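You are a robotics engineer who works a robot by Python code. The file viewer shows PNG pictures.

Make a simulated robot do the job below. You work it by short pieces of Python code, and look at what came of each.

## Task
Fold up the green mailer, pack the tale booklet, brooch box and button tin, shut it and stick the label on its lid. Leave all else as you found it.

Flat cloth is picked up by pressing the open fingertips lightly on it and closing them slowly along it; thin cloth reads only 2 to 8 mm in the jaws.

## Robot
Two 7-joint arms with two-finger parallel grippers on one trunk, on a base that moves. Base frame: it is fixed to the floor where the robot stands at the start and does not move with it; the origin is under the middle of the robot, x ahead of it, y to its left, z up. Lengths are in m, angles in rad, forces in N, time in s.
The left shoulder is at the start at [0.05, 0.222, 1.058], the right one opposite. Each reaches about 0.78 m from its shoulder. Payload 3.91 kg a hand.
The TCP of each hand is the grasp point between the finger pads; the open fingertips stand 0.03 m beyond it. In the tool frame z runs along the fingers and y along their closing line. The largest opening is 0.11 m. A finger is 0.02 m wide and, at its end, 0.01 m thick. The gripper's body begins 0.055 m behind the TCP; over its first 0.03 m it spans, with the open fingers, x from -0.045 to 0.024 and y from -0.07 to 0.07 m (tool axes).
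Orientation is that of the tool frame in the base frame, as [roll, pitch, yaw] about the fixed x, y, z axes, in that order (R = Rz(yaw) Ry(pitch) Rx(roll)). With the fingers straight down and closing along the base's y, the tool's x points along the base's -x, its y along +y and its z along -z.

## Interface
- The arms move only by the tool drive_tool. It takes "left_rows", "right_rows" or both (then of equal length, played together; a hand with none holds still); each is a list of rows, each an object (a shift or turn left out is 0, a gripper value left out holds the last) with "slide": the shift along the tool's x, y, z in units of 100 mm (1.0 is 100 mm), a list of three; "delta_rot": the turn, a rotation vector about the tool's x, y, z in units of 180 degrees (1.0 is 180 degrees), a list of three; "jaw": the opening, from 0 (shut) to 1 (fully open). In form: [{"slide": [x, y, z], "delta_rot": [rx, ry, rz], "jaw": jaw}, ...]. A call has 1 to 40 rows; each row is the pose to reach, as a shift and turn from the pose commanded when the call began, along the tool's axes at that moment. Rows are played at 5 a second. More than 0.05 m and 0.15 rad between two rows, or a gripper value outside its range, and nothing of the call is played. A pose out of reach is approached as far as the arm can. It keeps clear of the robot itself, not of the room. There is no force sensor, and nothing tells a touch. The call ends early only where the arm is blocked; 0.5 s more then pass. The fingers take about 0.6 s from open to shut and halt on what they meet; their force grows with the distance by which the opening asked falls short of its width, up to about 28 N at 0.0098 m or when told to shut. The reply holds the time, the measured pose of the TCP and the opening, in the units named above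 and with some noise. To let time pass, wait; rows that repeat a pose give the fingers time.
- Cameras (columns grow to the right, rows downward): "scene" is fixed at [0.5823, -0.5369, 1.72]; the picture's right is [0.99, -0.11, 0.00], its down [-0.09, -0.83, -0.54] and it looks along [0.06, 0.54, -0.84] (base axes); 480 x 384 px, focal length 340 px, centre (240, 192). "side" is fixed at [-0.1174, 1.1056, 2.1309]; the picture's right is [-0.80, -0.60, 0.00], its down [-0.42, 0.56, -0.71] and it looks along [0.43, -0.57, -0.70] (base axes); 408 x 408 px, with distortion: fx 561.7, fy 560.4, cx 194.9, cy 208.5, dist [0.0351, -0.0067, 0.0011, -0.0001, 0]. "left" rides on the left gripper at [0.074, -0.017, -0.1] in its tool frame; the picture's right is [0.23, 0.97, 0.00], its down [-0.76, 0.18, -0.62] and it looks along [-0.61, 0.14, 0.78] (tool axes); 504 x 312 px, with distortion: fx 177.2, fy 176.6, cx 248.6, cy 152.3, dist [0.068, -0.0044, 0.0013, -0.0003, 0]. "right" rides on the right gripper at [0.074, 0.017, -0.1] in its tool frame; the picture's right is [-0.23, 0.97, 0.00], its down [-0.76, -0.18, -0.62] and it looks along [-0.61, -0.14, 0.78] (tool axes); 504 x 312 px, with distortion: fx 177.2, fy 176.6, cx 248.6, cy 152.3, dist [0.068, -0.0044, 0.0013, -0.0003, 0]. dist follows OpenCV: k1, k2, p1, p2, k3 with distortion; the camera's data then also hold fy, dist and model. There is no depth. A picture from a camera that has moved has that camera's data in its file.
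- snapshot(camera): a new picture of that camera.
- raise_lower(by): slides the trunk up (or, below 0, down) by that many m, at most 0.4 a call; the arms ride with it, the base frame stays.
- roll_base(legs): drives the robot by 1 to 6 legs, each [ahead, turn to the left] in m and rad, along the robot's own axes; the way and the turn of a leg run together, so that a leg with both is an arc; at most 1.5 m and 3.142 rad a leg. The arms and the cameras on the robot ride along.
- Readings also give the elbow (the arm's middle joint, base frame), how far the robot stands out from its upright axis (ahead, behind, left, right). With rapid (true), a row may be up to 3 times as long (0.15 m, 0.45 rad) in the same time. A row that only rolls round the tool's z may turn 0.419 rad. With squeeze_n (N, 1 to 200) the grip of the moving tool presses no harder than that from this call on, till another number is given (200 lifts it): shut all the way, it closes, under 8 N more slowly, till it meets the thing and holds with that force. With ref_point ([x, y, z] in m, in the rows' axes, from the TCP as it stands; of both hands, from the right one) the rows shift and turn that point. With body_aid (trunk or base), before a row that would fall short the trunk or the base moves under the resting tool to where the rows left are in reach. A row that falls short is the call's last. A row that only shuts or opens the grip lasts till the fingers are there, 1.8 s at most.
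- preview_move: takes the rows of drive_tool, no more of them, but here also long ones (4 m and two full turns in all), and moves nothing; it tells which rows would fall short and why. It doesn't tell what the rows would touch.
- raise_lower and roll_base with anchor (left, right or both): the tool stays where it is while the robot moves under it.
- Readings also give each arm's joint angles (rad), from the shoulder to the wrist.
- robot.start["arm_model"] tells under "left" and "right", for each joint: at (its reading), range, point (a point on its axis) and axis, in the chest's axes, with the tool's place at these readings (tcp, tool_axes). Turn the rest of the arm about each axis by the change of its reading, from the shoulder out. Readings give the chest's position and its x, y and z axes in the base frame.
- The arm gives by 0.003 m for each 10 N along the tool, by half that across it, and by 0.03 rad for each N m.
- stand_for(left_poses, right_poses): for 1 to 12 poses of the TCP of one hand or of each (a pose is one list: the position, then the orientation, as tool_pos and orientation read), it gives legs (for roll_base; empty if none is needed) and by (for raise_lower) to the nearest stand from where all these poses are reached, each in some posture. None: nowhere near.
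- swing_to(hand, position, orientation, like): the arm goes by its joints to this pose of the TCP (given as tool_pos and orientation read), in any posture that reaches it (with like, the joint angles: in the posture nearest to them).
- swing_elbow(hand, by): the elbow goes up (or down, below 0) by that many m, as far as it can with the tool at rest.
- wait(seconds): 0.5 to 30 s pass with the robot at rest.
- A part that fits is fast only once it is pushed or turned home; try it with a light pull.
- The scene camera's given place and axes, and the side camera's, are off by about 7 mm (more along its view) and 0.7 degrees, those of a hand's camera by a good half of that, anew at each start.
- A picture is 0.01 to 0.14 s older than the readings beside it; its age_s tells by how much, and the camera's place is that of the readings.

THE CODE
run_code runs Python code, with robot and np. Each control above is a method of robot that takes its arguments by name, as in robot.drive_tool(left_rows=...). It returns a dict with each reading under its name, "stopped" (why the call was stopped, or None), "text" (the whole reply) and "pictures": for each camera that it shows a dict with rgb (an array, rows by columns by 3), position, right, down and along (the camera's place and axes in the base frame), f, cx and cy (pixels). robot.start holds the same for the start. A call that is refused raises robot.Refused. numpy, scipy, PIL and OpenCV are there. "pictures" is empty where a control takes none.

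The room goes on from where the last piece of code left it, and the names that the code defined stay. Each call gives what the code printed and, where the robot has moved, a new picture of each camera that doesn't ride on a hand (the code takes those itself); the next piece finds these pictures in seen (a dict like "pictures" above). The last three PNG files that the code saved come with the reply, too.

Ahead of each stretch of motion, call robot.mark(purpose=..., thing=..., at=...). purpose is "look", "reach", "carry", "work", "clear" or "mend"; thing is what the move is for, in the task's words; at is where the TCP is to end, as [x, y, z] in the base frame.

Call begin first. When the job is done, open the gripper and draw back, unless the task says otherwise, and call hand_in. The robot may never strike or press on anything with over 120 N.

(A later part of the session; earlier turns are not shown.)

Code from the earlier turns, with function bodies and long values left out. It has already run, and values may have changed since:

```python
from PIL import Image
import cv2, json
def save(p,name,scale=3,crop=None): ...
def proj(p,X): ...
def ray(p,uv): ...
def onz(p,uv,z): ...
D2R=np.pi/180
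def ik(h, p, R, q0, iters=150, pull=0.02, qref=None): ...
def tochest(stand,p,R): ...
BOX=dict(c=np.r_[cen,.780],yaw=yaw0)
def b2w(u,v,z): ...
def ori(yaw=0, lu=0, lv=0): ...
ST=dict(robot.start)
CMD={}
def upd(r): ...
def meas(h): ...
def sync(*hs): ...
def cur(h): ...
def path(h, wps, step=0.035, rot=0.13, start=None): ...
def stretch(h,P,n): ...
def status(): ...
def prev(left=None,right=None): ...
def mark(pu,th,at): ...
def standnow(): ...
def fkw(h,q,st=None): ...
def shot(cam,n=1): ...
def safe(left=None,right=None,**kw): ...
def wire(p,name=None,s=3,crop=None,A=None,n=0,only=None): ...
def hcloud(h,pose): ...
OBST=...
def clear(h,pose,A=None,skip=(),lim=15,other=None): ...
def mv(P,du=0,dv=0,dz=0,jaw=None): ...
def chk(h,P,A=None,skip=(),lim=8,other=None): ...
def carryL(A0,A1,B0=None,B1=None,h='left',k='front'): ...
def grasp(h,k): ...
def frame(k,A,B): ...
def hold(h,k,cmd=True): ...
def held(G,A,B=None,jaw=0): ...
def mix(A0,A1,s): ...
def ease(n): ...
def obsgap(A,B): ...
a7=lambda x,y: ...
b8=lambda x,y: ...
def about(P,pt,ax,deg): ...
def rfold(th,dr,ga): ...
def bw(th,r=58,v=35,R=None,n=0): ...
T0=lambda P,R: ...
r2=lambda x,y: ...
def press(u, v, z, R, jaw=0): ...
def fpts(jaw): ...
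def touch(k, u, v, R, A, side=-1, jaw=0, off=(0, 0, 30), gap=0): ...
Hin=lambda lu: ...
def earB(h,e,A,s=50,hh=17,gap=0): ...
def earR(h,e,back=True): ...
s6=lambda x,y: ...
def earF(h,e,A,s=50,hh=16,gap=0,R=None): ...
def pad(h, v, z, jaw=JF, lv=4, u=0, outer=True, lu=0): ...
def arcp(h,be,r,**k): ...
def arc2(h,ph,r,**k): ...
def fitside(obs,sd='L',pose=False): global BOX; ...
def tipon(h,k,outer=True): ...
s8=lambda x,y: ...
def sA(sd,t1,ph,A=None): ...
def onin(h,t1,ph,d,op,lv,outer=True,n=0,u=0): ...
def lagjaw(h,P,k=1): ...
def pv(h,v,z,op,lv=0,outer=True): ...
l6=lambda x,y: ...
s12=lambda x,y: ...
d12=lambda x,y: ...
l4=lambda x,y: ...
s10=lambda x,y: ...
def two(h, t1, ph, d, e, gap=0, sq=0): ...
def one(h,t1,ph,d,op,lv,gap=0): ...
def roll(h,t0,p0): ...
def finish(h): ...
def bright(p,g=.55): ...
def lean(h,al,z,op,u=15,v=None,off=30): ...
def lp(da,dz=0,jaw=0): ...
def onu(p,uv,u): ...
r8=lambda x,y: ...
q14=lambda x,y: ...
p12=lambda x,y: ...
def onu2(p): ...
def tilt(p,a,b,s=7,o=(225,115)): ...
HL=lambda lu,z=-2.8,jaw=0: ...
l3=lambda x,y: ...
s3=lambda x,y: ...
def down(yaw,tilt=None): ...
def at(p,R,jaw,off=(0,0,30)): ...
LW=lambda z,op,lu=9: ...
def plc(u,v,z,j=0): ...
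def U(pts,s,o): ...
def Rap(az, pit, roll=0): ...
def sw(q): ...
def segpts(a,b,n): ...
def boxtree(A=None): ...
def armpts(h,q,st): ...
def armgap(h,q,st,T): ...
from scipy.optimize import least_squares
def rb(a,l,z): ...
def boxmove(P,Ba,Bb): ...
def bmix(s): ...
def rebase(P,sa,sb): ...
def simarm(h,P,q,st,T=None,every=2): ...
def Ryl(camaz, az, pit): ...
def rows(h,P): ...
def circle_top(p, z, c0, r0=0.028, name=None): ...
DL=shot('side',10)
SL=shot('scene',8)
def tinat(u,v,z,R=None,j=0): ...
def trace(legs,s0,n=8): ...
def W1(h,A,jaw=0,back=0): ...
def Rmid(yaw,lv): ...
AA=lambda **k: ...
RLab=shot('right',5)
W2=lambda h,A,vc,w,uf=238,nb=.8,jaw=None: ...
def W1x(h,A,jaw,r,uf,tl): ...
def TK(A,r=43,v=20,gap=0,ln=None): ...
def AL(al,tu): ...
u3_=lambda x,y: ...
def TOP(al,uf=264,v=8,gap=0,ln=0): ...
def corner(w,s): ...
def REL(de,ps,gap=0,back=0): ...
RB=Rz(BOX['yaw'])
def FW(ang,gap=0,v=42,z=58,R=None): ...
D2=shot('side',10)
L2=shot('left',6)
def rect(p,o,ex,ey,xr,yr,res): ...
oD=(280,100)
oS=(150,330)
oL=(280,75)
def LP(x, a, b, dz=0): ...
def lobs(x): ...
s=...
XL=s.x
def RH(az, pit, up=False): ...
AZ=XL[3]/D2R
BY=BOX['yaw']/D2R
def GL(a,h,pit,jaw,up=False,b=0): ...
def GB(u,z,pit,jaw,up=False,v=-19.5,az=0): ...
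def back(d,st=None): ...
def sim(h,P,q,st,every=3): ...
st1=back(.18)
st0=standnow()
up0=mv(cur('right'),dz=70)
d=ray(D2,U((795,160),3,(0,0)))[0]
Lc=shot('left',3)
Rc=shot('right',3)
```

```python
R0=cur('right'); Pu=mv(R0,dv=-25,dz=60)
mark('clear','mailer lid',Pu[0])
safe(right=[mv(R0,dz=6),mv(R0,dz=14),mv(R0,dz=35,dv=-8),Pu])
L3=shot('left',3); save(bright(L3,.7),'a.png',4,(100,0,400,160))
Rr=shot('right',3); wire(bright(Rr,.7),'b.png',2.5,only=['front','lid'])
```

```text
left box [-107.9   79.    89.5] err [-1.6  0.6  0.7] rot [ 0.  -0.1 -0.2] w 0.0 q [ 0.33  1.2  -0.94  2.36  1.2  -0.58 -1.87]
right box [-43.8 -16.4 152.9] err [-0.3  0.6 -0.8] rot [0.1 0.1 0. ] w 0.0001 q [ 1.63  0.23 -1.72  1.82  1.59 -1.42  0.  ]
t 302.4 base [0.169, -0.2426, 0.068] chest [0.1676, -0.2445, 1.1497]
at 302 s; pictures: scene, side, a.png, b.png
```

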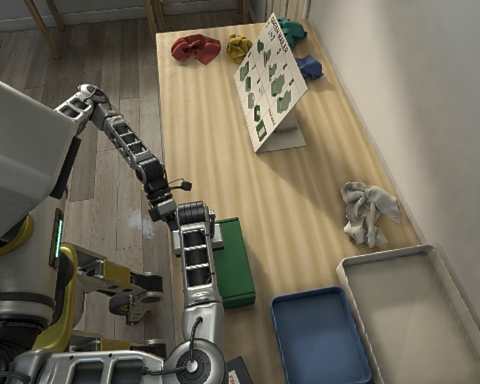

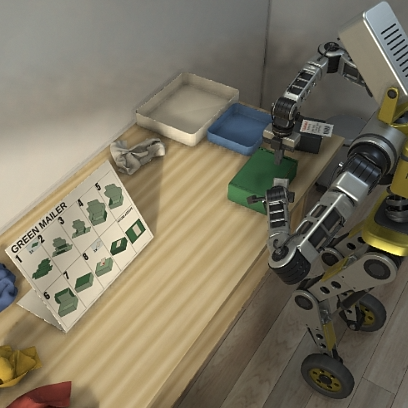

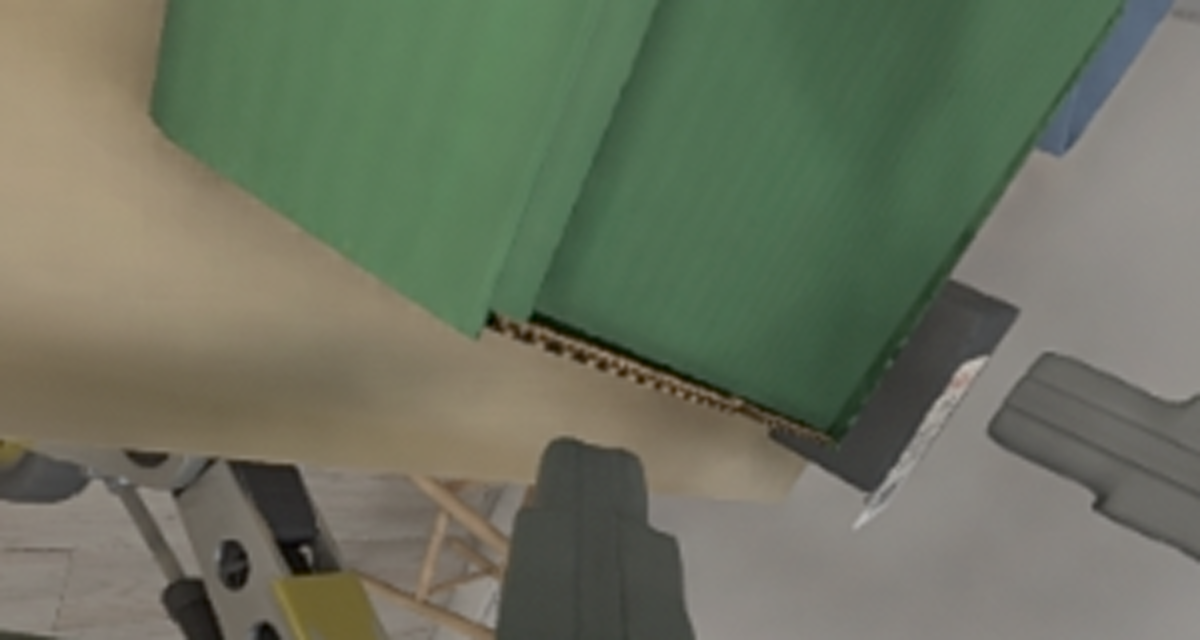

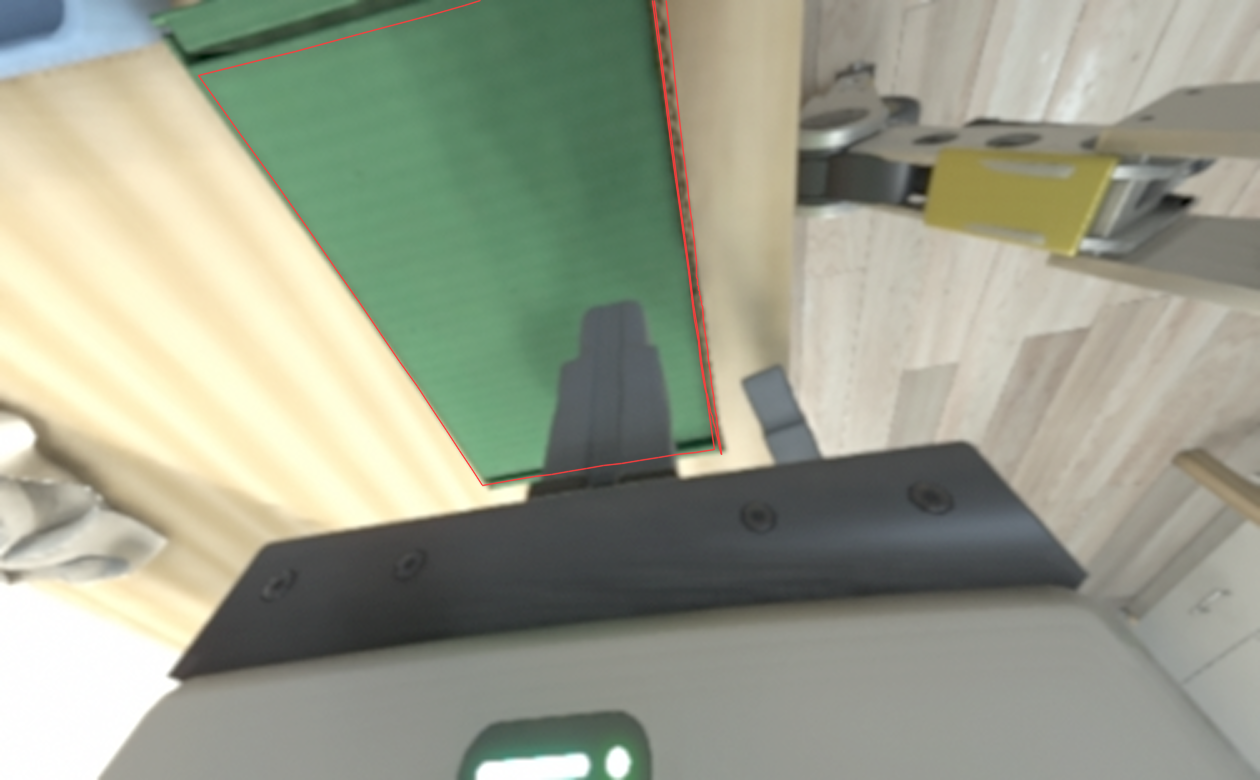

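```python
sync('left'); st0=standnow(); st1=back(.14)
q=np.array(ST['right_joint angles'])
for d in np.linspace(0,.14,8): q=ik('right',*tochest(back(d),*cur('right')[:2]),q,iters=45,pull=0)[0]
print(q.round(2))
mid=at([.50,-.42,.93],RH(AZ*.5,50),.1)
P=path('right',[mid,GL(-35,8,4,.25),GL(20,0,0,.25),GL(30,54,35,0),GL(30,90,35,0),GB(-25,140,30,0),GB(-36,88,8,0)])
sim('right',P,q,st1)
A0=rebase(cur('left'),st0,st1)
RLp=ori(-90,15,-35); print((RB.T@RLp).round(2),(RB.T@ori(180,15,-35)).round(2))
for R_ in (ori(180,15,-35),):
    P=path('left',[press(30,60,130,R_),press(45,-19,74,R_),press(-45,-19,74,R_)],start=A0)
    sim('left',P,np.array(ST['left_joint angles']),st1)
```

```text
[ 1.59  0.08 -1.7   1.17  1.64 -1.46 -0.5 ]
0 [ 0.519 -0.237  0.936] [ 1.62  0.24 -1.72  1.43  1.54 -1.4  -0.4 ] 0.0 elb [ 0.39 -0.5   1.16] wr [ 0.5  -0.24  1.13] axis gap 0.39
3 [ 0.499 -0.338  0.945] [ 1.64  0.67 -1.76  1.99  1.14 -1.29 -0.23] 0.0 elb [ 0.35 -0.63  1.16] wr [ 0.42 -0.35  1.12] axis gap 0.36
6 [ 0.477 -0.432  0.947] [ 1.48  1.13 -1.74  2.34  0.63 -1.15 -0.23] 0.0 elb [ 0.25 -0.72  1.13] wr [ 0.35 -0.46  1.09] axis gap 0.33
9 [ 0.451 -0.492  0.906] [ 1.    1.45 -1.72  2.36 -0.38 -0.77  0.19] 0.0 elb [ 0.16 -0.76  1.12] wr [ 0.29 -0.54  0.99] axis gap 0.33
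12 [ 0.425 -0.552  0.865] [ 0.62  1.45 -1.71  2.03 -1.49 -0.98  1.03] 0.0 elb [ 0.14 -0.76  1.1 ] wr [ 0.25 -0.61  0.88] axis gap 0.37
15 [ 0.481 -0.532  0.874] [ 0.67  1.39 -1.54  2.02 -1.22 -0.72  0.86] 0.0 elb [ 0.16 -0.76  1.09] wr [ 0.3  -0.59  0.91] axis gap 0.39
18 [ 0.49  -0.529  0.919] [ 0.95  1.51 -1.45  2.21  0.15 -0.47 -0.27] 0.0 elb [ 0.14 -0.77  1.13] wr [ 0.34 -0.58  1.02] axis gap 0.40
21 [ 0.496 -0.478  0.957] [ 1.04  1.38 -1.36  2.32  0.41 -0.8  -0.42] 0.0 elb [ 0.18 -0.76  1.11] wr [ 0.35 -0.52  1.06] axis gap 0.37
24 [ 0.505 -0.376  0.949] [ 1.01  0.94 -1.36  2.28  0.21 -1.24 -0.26] 0.0 elb [ 0.27 -0.69  1.05] wr [ 0.35 -0.41  1.05] axis gap 0.31
27 [ 0.513 -0.274  0.94 ] [ 1.01  0.5  -1.4   2.07  0.08 -1.52 -0.18] 0.0 elb [ 0.33 -0.58  1.01] wr [ 0.35 -0.3   1.04] axis gap 0.28
30 [ 0.514 -0.207  0.914] [ 0.95  0.25 -1.5   1.83 -0.21 -1.56 -0.07] 0.0 elb [ 0.33 -0.51  0.98] wr [ 0.34 -0.22  0.99] axis gap 0.27
32 [ 0.504 -0.208  0.872] [ 0.78  0.23 -1.59  1.69 -0.66 -1.48  0.09] 0.0 elb [ 0.3  -0.51  0.94] wr [ 0.32 -0.22  0.9 ] axis gap 0.24
[[-0.    0.97  0.26]
 [ 0.82  0.15 -0.55]
 [-0.57  0.21 -0.79]] [[ 0.97 -0.    0.26]
 [ 0.15 -0.82 -0.55]
 [ 0.21  0.57 -0.79]]
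0 [ 0.347 -0.121  0.878] [ 0.44  1.13 -0.93  2.29  1.27 -0.69 -1.92] 0.0 elb [0.12 0.24 1.03] wr [0.29 0.01 1.  ] axis gap 0.33
3 [ 0.444 -0.115  0.903] [ 0.73  0.92 -0.94  2.01  1.39 -0.96 -2.08] 0.0 elb [0.18 0.21 1.01] wr [0.39 0.01 1.04] axis gap 0.40
6 [ 0.541 -0.108  0.928] [ 0.99  0.71 -0.99  1.64  1.43 -1.12 -2.29] 0.0 elb [0.25 0.17 1.03] wr [ 0.48 -0.    1.07] axis gap 0.43
9 [ 0.596 -0.149  0.909] [ 1.1   0.49 -1.1   1.33  1.39 -1.08 -2.39] 0.0 elb [0.3  0.11 1.04] wr [ 0.54 -0.05  1.06] axis gap 0.42
12 [ 0.549 -0.188  0.884] [ 1.06  0.52 -1.21  1.54  1.27 -0.99 -2.17] 0.0 elb [0.29 0.12 1.02] wr [ 0.49 -0.09  1.03] axis gap 0.40
13 [ 0.516 -0.19   0.884] [ 1.03  0.59 -1.24  1.7   1.21 -0.99 -2.05] 0.0 elb [0.28 0.14 1.02] wr [ 0.46 -0.09  1.03] axis gap 0.40
at 302 s; pictures: none, as the robot has not moved
```

```python
mark('reach','label',GL(20,0,0,.25)[0])
r=robot.roll_base(legs=[[-.14,0]],anchor='right'); upd(r); sync(); status(); print(r['text'][:300])
st1=standnow()
mid=at([.51,-.42,.94],RH(AZ*.5,48),.1)
Pre=GL(-35,8,4,.25)
P=path('right',[mid,Pre],step=.04,rot=.14)
for i,x in enumerate(P):
    H=hcloud('right',x); ov=H[:,0]>.417-.066*H[:,1]-.01
    print(i,clear('right',x,lim=25,skip=()), 'over table zmin',H[ov,2].min().round(3) if ov.any() else None)
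sim('right',P,np.array(ST['right_joint angles']),st1); prev(None,P)
```

```text
left box [-248.1   79.7   88.7] err [0. 0. 0.] rot [0. 0. 0.] w 0.0 q [ 0.34  1.2  -0.93  2.37  1.21 -0.59 -1.86]
right box [-43.7 -16.7 152.3] err [0. 0. 0.] rot [0. 0. 0.] w 0.0001 q [ 1.61  0.09 -1.71  1.17  1.66 -1.46 -0.5 ]
t 305.8 base [0.0269, -0.2539, 0.067] chest [0.0277, -0.2537, 1.1446]
clock: 305.8
left_tool_pos: [0.315, -0.1233, 0.8685]
left_orientation: [2.25, 0.064, 0.417]
left_grip_width: 0.0
left_joint angles: [0.337, 1.203, -0.934, 2.37, 1.208, -0.593, -1.864]
left_elbow: [0.0959, 0.2465, 1.0318]
right_tool_pos: [0.5262, -0.2038, 0.9321]
right_orientation: [3.14, 0.002, -1.4
0 [] over table zmin 0.906
1 [] over table zmin 0.91
2 [] over table zmin 0.915
3 [] over table zmin 0.919
4 [] over table zmin 0.924
5 [] over table zmin 0.93
6 [] over table zmin 0.914
7 [] over table zmin 0.898
8 ['f+/holder 15'] over table zmin 0.882
9 ['f+/holder 1', 'g+/holder 20'] over table zmin 0.867
10 ['f+/holder -4', 'f-/holder 19', 'g+/holder 11'] over table zmin 0.853
11 ['f+/holder -5', 'f-/holder 8', 'g+/holder 20', 'g-/holder 21', 'table 21'] over table zmin 0.839
0 [ 0.52  -0.24   0.937] [ 1.64  0.26 -1.73  1.45  1.55 -1.39 -0.4 ] 0.0 elb [ 0.39 -0.51  1.16] wr [ 0.5  -0.24  1.13] axis gap 0.39
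3 [ 0.502 -0.35   0.952] [ 1.67  0.73 -1.77  2.04  1.1  -1.27 -0.22] 0.0 elb [ 0.34 -0.64  1.16] wr [ 0.41 -0.36  1.12] axis gap 0.35
6 [ 0.479 -0.445  0.946] [ 1.44  1.22 -1.75  2.37  0.47 -1.06 -0.21] 0.0 elb [ 0.23 -0.74  1.13] wr [ 0.34 -0.47  1.07] axis gap 0.33
9 [ 0.447 -0.509  0.897] [ 0.91  1.49 -1.73  2.3  -0.76 -0.74  0.46] 0.0 elb [ 0.14 -0.76  1.12] wr [ 0.27 -0.56  0.96] axis gap 0.35
11 [ 0.425 -0.552  0.864] [ 0.65  1.46 -1.74  2.05 -1.49 -0.97  1.03] 0.0 elb [ 0.14 -0.76  1.1 ] wr [ 0.25 -0.61  0.88] axis gap 0.37
every row is in reach
at 306 s; pictures: scene, side
```

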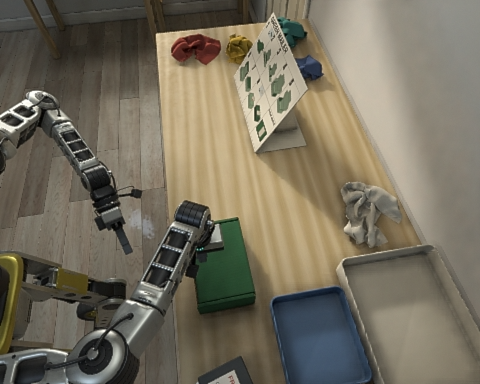

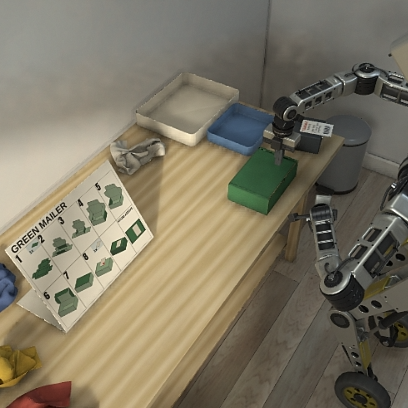

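```python
def upholder():
    pts=[LP(XL,a,b,z) for a in np.linspace(XL[6]-.005,XL[7],15) for b in np.linspace(-XL[8]/2,XL[8]/2,13) for z in np.linspace(.7798-XL[2],0,6)]
    OBST['holder']=np.array(pts); OBST['label']=np.array([LP(XL,a,b) for a in np.linspace(0,.114,15) for b in np.linspace(-.038,.038,11)])
upholder()
mid=at([.49,-.43,.94],RH(AZ*.5,46),.1)
Pre=GL(-30,10,8,.25)
P=path('right',[mid,Pre],step=.04,rot=.14)
for i,x in enumerate(P): print(i,clear('right',x,lim=35))
sim('right',P,np.array(ST['right_joint angles']),st1,1); prev(None,P)
```

```text
0 []
1 []
2 []
3 []
4 []
5 []
6 []
7 []
8 ['f+/label 23']
9 ['f+/label 21']
10 ['f+/label 32', 'table 29']
0 [ 0.517 -0.242  0.937] [ 1.64  0.27 -1.73  1.47  1.54 -1.38 -0.38] 0.0 elb [ 0.39 -0.51  1.16] wr [ 0.49 -0.25  1.13] axis gap 0.39
1 [ 0.507 -0.28   0.942] [ 1.67  0.43 -1.75  1.72  1.4  -1.33 -0.29] 0.0 elb [ 0.38 -0.56  1.17] wr [ 0.46 -0.29  1.13] axis gap 0.39
2 [ 0.498 -0.318  0.947] [ 1.68  0.59 -1.77  1.93  1.23 -1.3  -0.22] 0.0 elb [ 0.36 -0.6   1.17] wr [ 0.43 -0.33  1.12] axis gap 0.36
3 [ 0.489 -0.356  0.952] [ 1.67  0.76 -1.78  2.11  1.05 -1.28 -0.18] 0.0 elb [ 0.33 -0.65  1.16] wr [ 0.4  -0.37  1.12] axis gap 0.34
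4 [ 0.479 -0.394  0.956] [ 1.63  0.95 -1.78  2.27  0.87 -1.26 -0.18] 0.0 elb [ 0.3  -0.69  1.15] wr [ 0.37 -0.41  1.11] axis gap 0.33
5 [ 0.47  -0.432  0.961] [ 1.57  1.15 -1.77  2.39  0.68 -1.19 -0.22] 0.0 elb [ 0.25 -0.72  1.14] wr [ 0.34 -0.45  1.1 ] axis gap 0.32
6 [ 0.462 -0.456  0.944] [ 1.4   1.3  -1.77  2.44  0.36 -1.03 -0.18] 0.0 elb [ 0.21 -0.75  1.12] wr [ 0.32 -0.49  1.06] axis gap 0.32
7 [ 0.454 -0.48   0.925] [ 1.22  1.43 -1.77  2.43 -0.02 -0.85 -0.04] 0.0 elb [ 0.17 -0.76  1.12] wr [ 0.3  -0.52  1.02] axis gap 0.33
8 [ 0.446 -0.503  0.906] [ 1.03  1.5  -1.77  2.36 -0.5  -0.73  0.27] 0.0 elb [ 0.14 -0.76  1.12] wr [ 0.28 -0.55  0.98] axis gap 0.34
9 [ 0.438 -0.527  0.887] [ 0.87  1.52 -1.78  2.25 -1.01 -0.74  0.66] 0.0 elb [ 0.14 -0.77  1.12] wr [ 0.26 -0.58  0.94] axis gap 0.36
10 [ 0.43  -0.55   0.869] [ 0.74  1.5  -1.78  2.09 -1.4  -0.87  0.98] 0.0 elb [ 0.14 -0.77  1.11] wr [ 0.25 -0.61  0.89] axis gap 0.38
every row is in reach
at 306 s; pictures: scene, side
```

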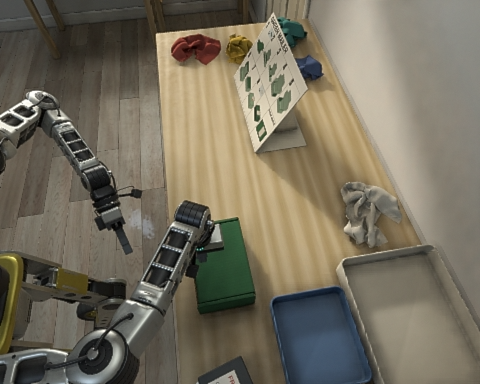

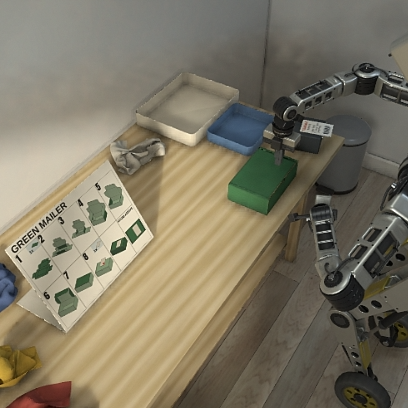

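```python
RLp=ori(180,15,-35)
Lw=press(20,85,135,RLp)
PL=stretch('left',path('left',[at(b2w(-110,85,135),RLp,0),Lw],step=.04),9)
PRr=P[:9]
chk('left',PL,lim=25,other=PRr)
mark('reach','label',GL(20,0,0,.25)[0])
safe(left=PL,right=PRr)
RA=shot('right',5); LA=shot('left',5)
def drawlab(p,name,s=3,crop=None,x=None,g=.8):
    x=XL if x is None else x
    im=bright(p,g)['rgb']; o=np.array(crop[:2]) if crop else np.zeros(2)
    if crop: im=im[crop[1]:crop[3],crop[0]:crop[2]]
    im=cv2.resize(np.ascontiguousarray(im),None,fx=s,fy=s,interpolation=cv2.INTER_CUBIC)
    zt=.7798-x[2]
    pts=[LP(x,a,b) for a in(0,x[4]) for b in(-x[5]/2,x[5]/2)]+[LP(x,a,b,z) for a in x[6:8] for b in(-x[8]/2,x[8]/2) for z in(x[9],zt)]
    for i,X in enumerate(pts):
        uv=(proj(p,X)[0]-o+.5)*s-.5; cv2.circle(im,tuple(np.int32(uv.round())),4,(255,0,0) if i<4 else (0,255,255),1,cv2.LINE_AA)
    Image.fromarray(im).save(name)
drawlab(RA,'a.png'); drawlab(LA,'b.png')
```

```text
left box [ 11.2 100.5 163. ] err [-1.1 -1.1 -2.2] rot [-0.1  0.  -0. ] w 0.0 q [ 1.03  0.65 -0.91  1.48  1.42 -1.24 -2.43]
right box [-146.3 -309.7  126.5] err [ 0.3 -0.7  0.2] rot [ 0.1 -0.1 -0.2] w 0.0209 q [ 1.3   1.49 -2.05  2.35 -0.52 -0.74  0.31]
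t 308.7 base [0.0269, -0.2539, 0.067] chest [0.0259, -0.252, 1.1457]
at 309 s; pictures: scene, side, a.png, b.png
```

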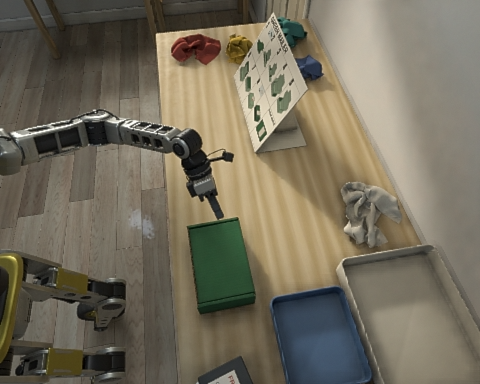

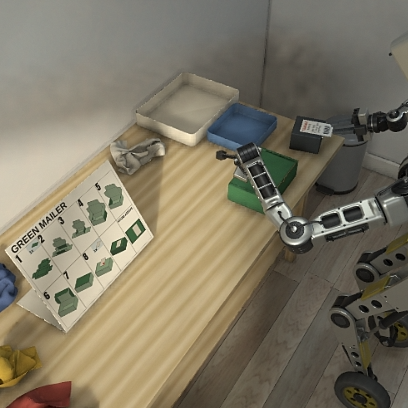

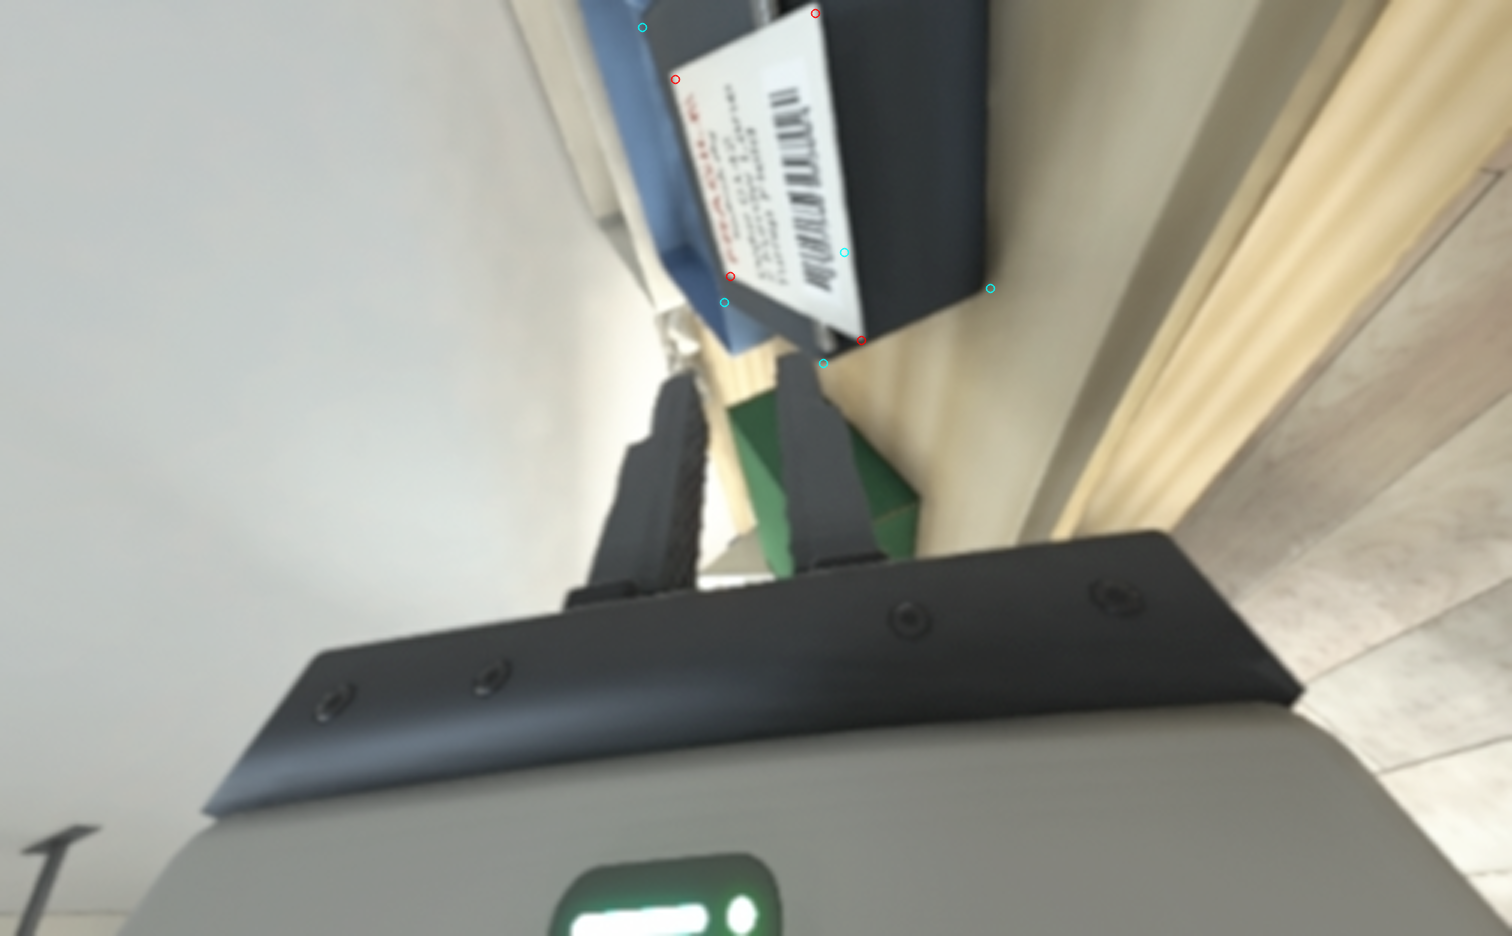

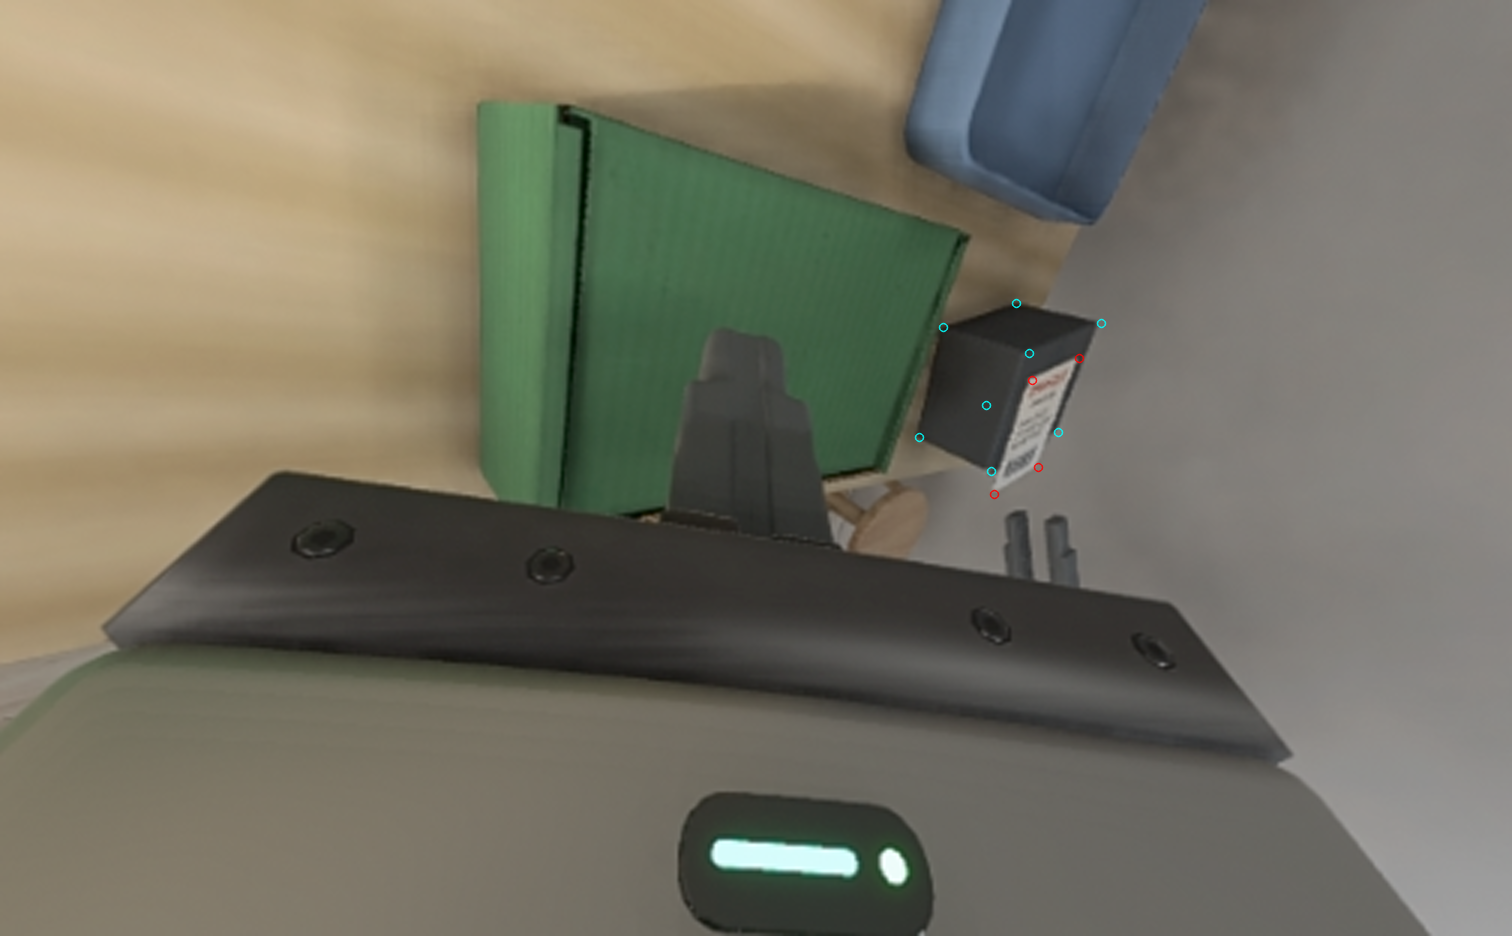

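```python
def lobs2(x):
    Ln,W=x[4:6]
    return [(RA,U((818,2),3,(0,0)),LP(x,0,-W/2)),(RA,U((864,342),3,(0,0)),LP(x,0,W/2)),(RA,U((670,72),3,(0,0)),LP(x,Ln,-W/2)),(RA,U((729,277),3,(0,0)),LP(x,Ln,W/2))]
s=least_squares(lambda x:np.concatenate([(proj(p,X)[0]-uv)*w for O,w in((lobs(x),1),(lobs2(x),1.5)) for p,uv,X in O]),XL)
XL=s.x; AZ=XL[3]/D2R; print(XL.round(4),AZ); print(s.fun.reshape(-1,2).round(1).T); upholder()
P=path('right',[GL(-30,12,9,.25),GL(-10,0,0,.25)],step=.03)
for i,x in enumerate(P): print(i,clear('right',x,lim=15,skip=()))
safe(right=P)
RB2=shot('right',5); LB=shot('left',5); drawlab(RB2,'a.png',g=.6); drawlab(LB,'b.png',10,(290,90,400,200))
```

```text
[ 0.4854 -0.5316  0.8544  0.3335  0.1144  0.077   0.0334  0.1409  0.1142 -0.0016] 19.105935042093996
[[ 0.7  0.3  0.3 -0.1  0.6  0.  -0.6  0.2 -0.4  0.5  0.2  0.5 -0.   0.7 -0.7  0.7  0.4  0.4 -0.6 -0.1  1.4  0.3]
 [-0.3 -0.3 -0.   0.2 -0.  -0.2  0.   0.3  0.1  0.8  1.   0.2  0.4 -0.1  0.1 -0.7  1.1  0.1 -0.2  0.4  0.5 -0.6]]
0 []
1 []
2 []
3 ['table 7']
left box [ 11.2 100.5 163. ] err [-1.1 -1.1 -2.2] rot [-0.1  0.  -0. ] w 0.0 q [ 1.03  0.65 -0.91  1.48  1.42 -1.24 -2.43]
right box [-147.6 -349.6   73.3] err [ 0.6  0.9 -1.3] rot [ 0.2 -0.2  0.1] w 0.0278 q [ 1.01  1.31 -2.14  1.92 -1.45 -1.12  1.07]
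t 310.5 base [0.0269, -0.2539, 0.067] chest [0.0259, -0.252, 1.1457]
at 311 s; pictures: scene, side, a.png, b.png
```

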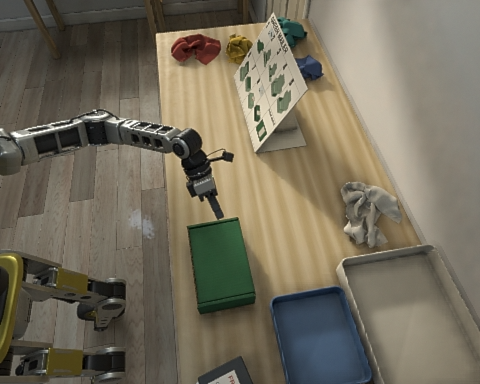

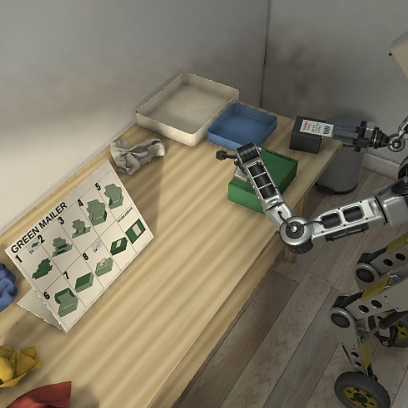

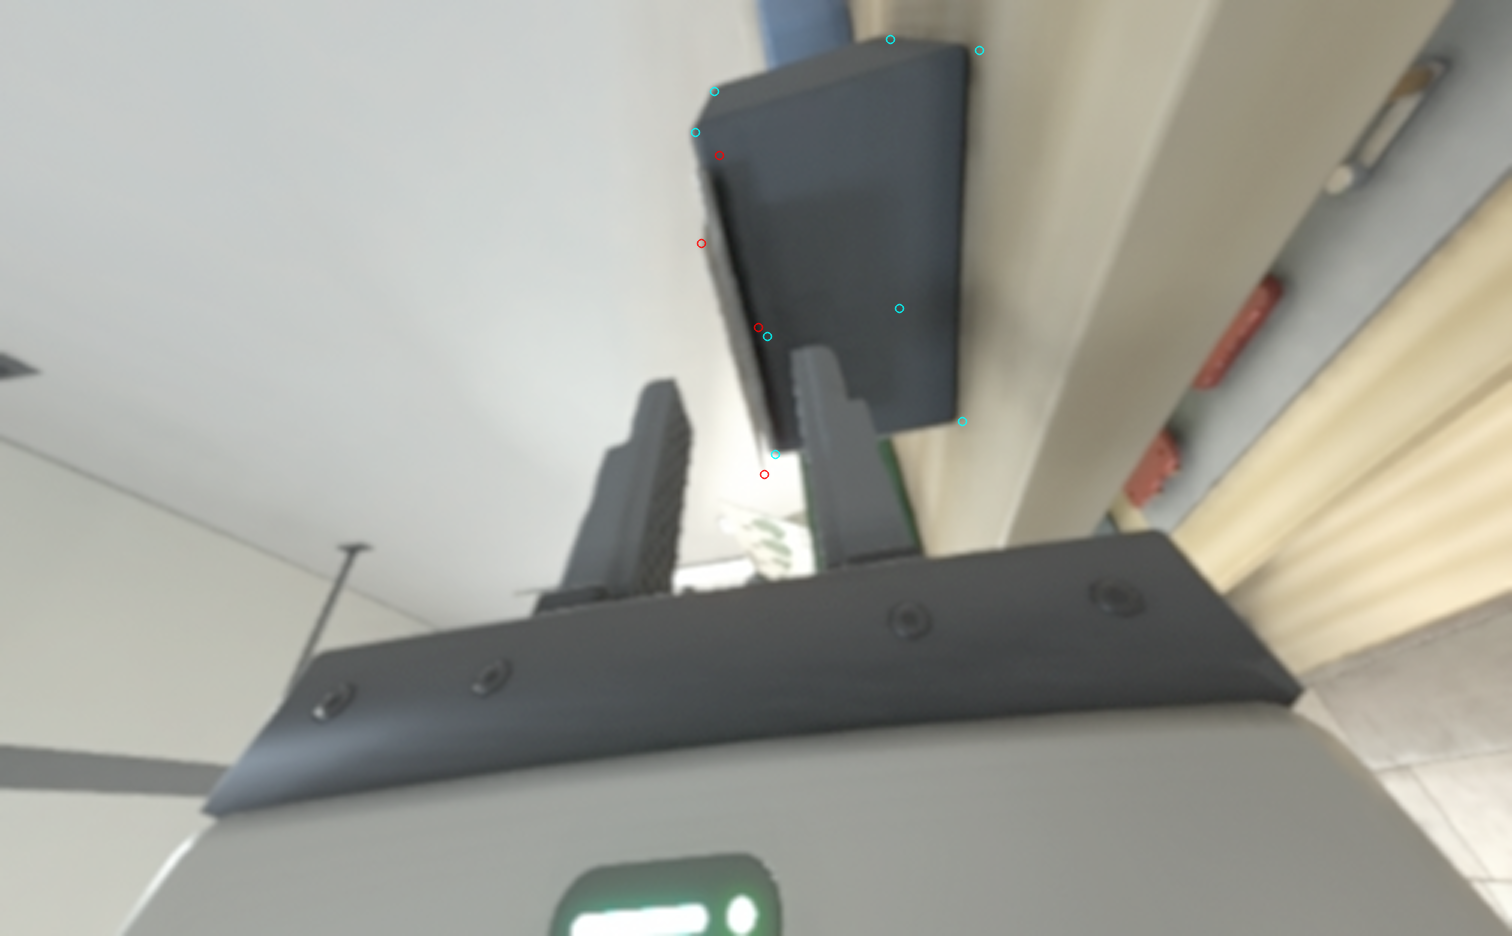

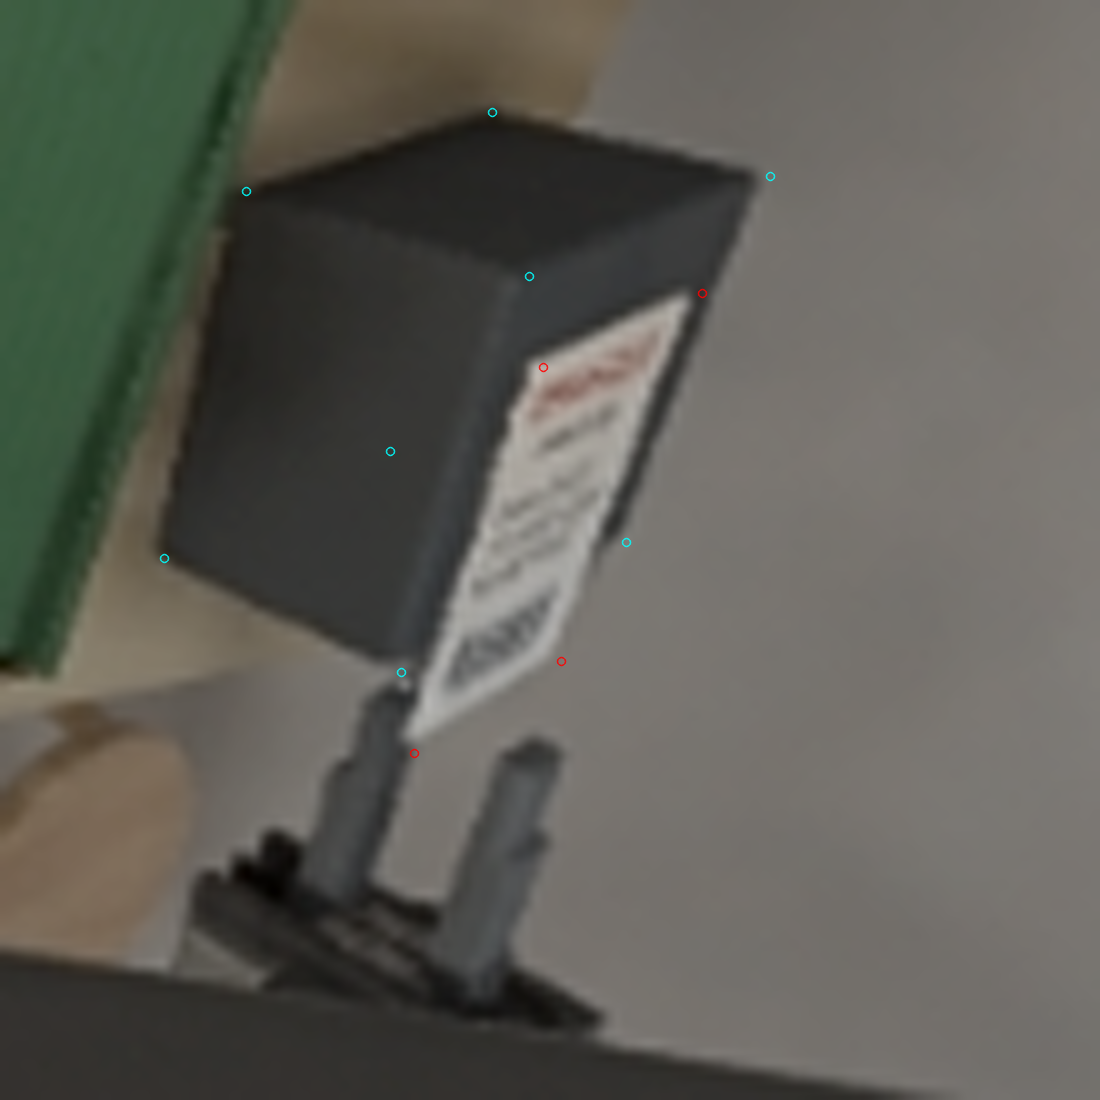

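```python
drawlab(RB2,'a.png',9,(205,30,295,170),g=.9); drawlab(RA,'b.png',8,(210,0,310,130),g=.8)
print(meas('right')[0],CMD['right'][0]); p,R=meas('right')
print((np.array([LP(XL,0,-.038),LP(XL,0,.038),LP(XL,.114,0)])-p)@R*1000)
```

```text
[ 0.4481 -0.5437  0.8531] [ 0.4476 -0.5447  0.8544]
[[ 38.8419  -1.3046  39.128 ]
 [-37.1575  -1.0759  39.3046]
 [  1.1084  -0.7583 153.2152]]
at 311 s; pictures: a.png, b.png
```

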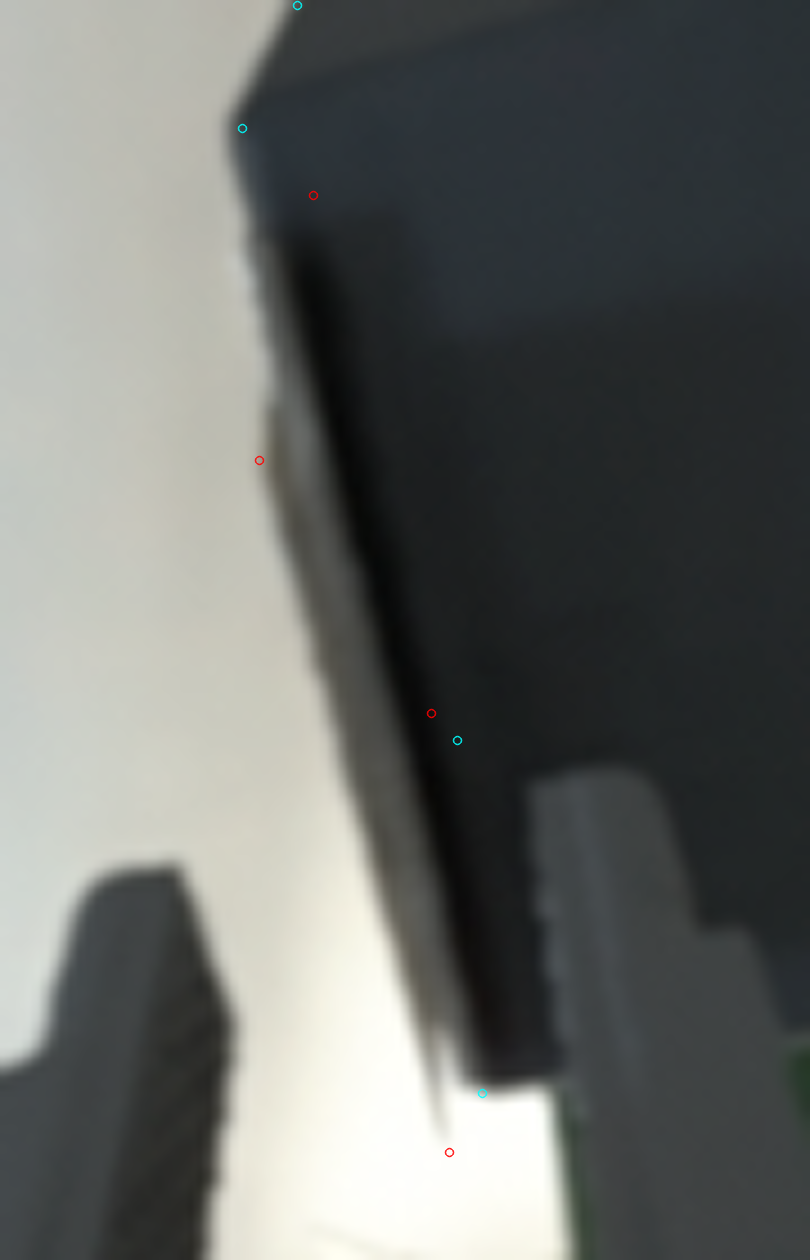

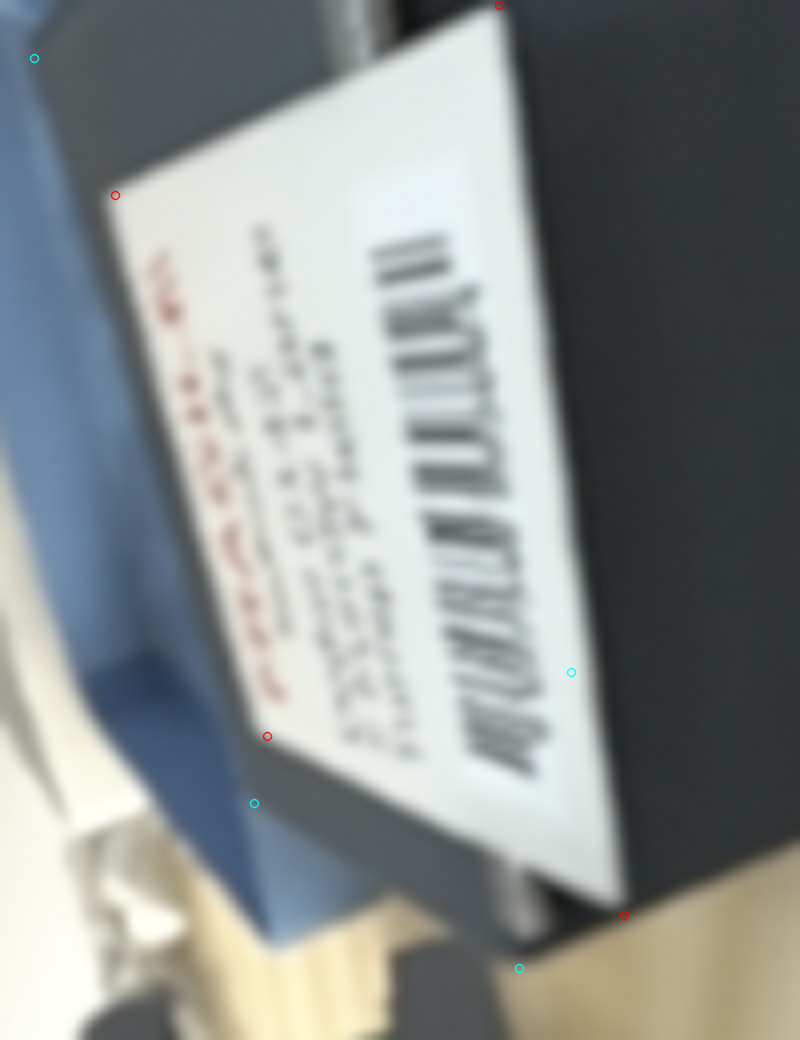

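```python
G0=GL(21,1,0,.25)
P=[GL(0,1,0,.25),GL(11,1,0,.2),GL(21,1,0,.14),GL(21,1,0,.07),GL(21,1,0,0)]
safe(right=P)
RC=shot('right',4); LC=shot('left',4); drawlab(RC,'a.png',5,(170,10,340,210),g=.7); drawlab(LC,'b.png',10,(290,90,400,200))
```

```text
left box [ 11.2 100.6 163. ] err [-1.1 -1.  -2.2] rot [-0.1  0.  -0. ] w 0.0 q [ 1.03  0.65 -0.91  1.48  1.42 -1.24 -2.43]
right box [-117.8 -343.5   75.5] err [ 0.4 -0.8 -0.1] rot [ 0.2 -0.1 -0.1] w 0.0 q [ 1.04  1.26 -2.1   1.88 -1.39 -1.07  1.06]
t 312.3 base [0.0269, -0.2539, 0.067] chest [0.0259, -0.252, 1.1457]
at 312 s; pictures: scene, side, a.png, b.png
```

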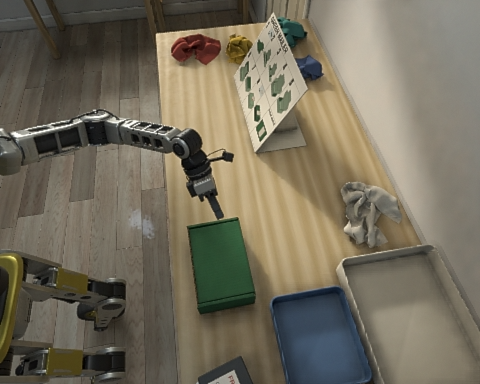

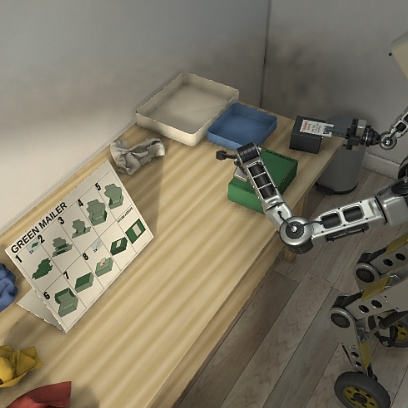

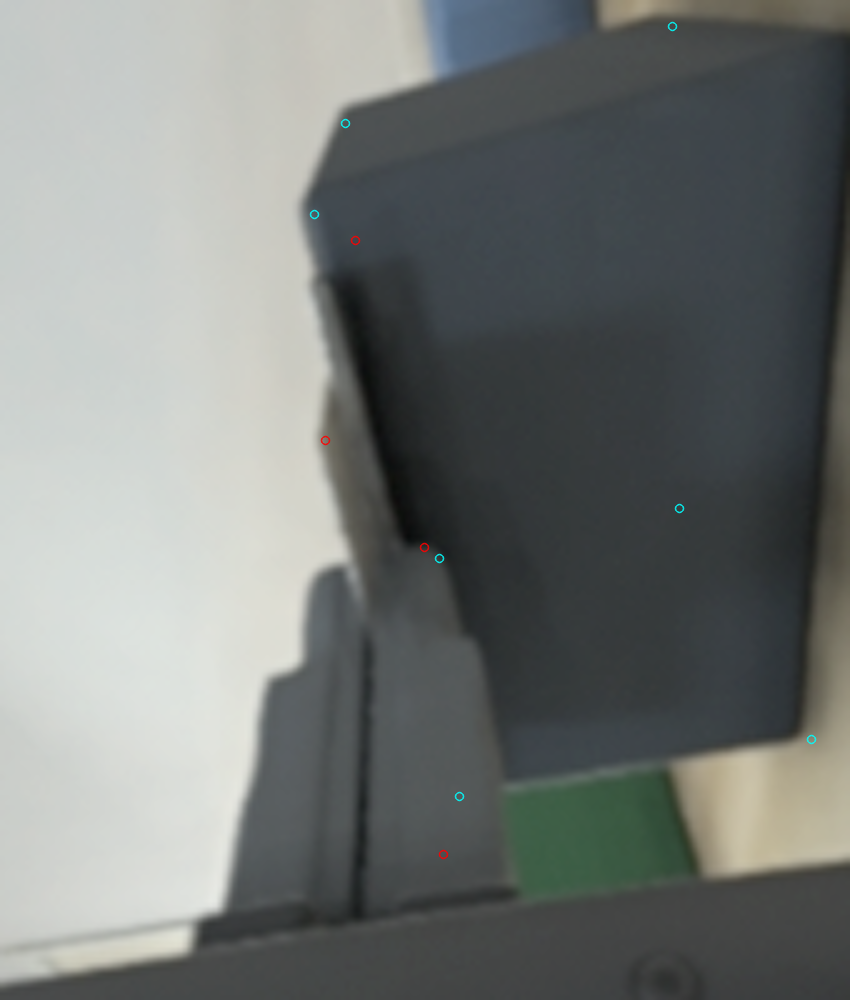

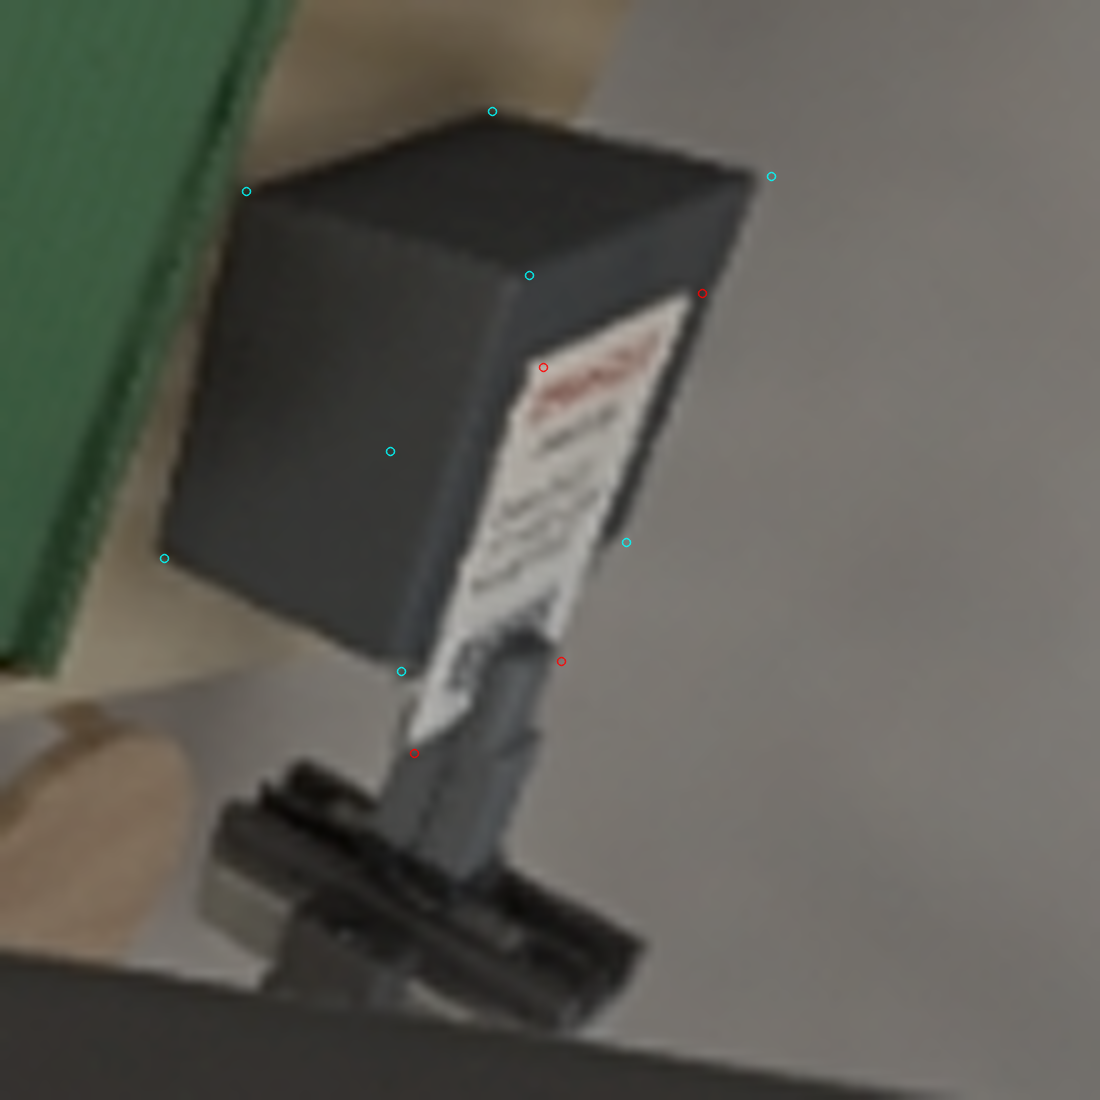

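```python
def PEEL(h): return GL(21+.22*h,1+h,np.degrees(np.arcsin(h/93)),0)
mark('work','label: peel it off the dispenser',PEEL(46)[0])
safe(right=[PEEL(h) for h in(3,7,12,18,24)])
RC=shot('right',4); LC=shot('left',4); drawlab(RC,'a.png',5,(170,10,340,210),g=.7); drawlab(LC,'b.png',10,(290,90,400,200))
```

```text
left box [ 11.2 100.5 162.9] err [-1.1 -1.1 -2.3] rot [-0.1  0.  -0. ] w 0.0 q [ 1.03  0.65 -0.91  1.48  1.42 -1.24 -2.43]
right box [-112.2 -341.8  108.8] err [-0.1 -0.7  1.4] rot [-0.1 -0.2 -0.2] w 0.0 q [ 1.21  1.44 -2.03  2.1  -1.02 -0.66  0.75]
t 313.8 base [0.0269, -0.2539, 0.067] chest [0.0259, -0.252, 1.1457]
at 314 s; pictures: scene, side, a.png, b.png
```

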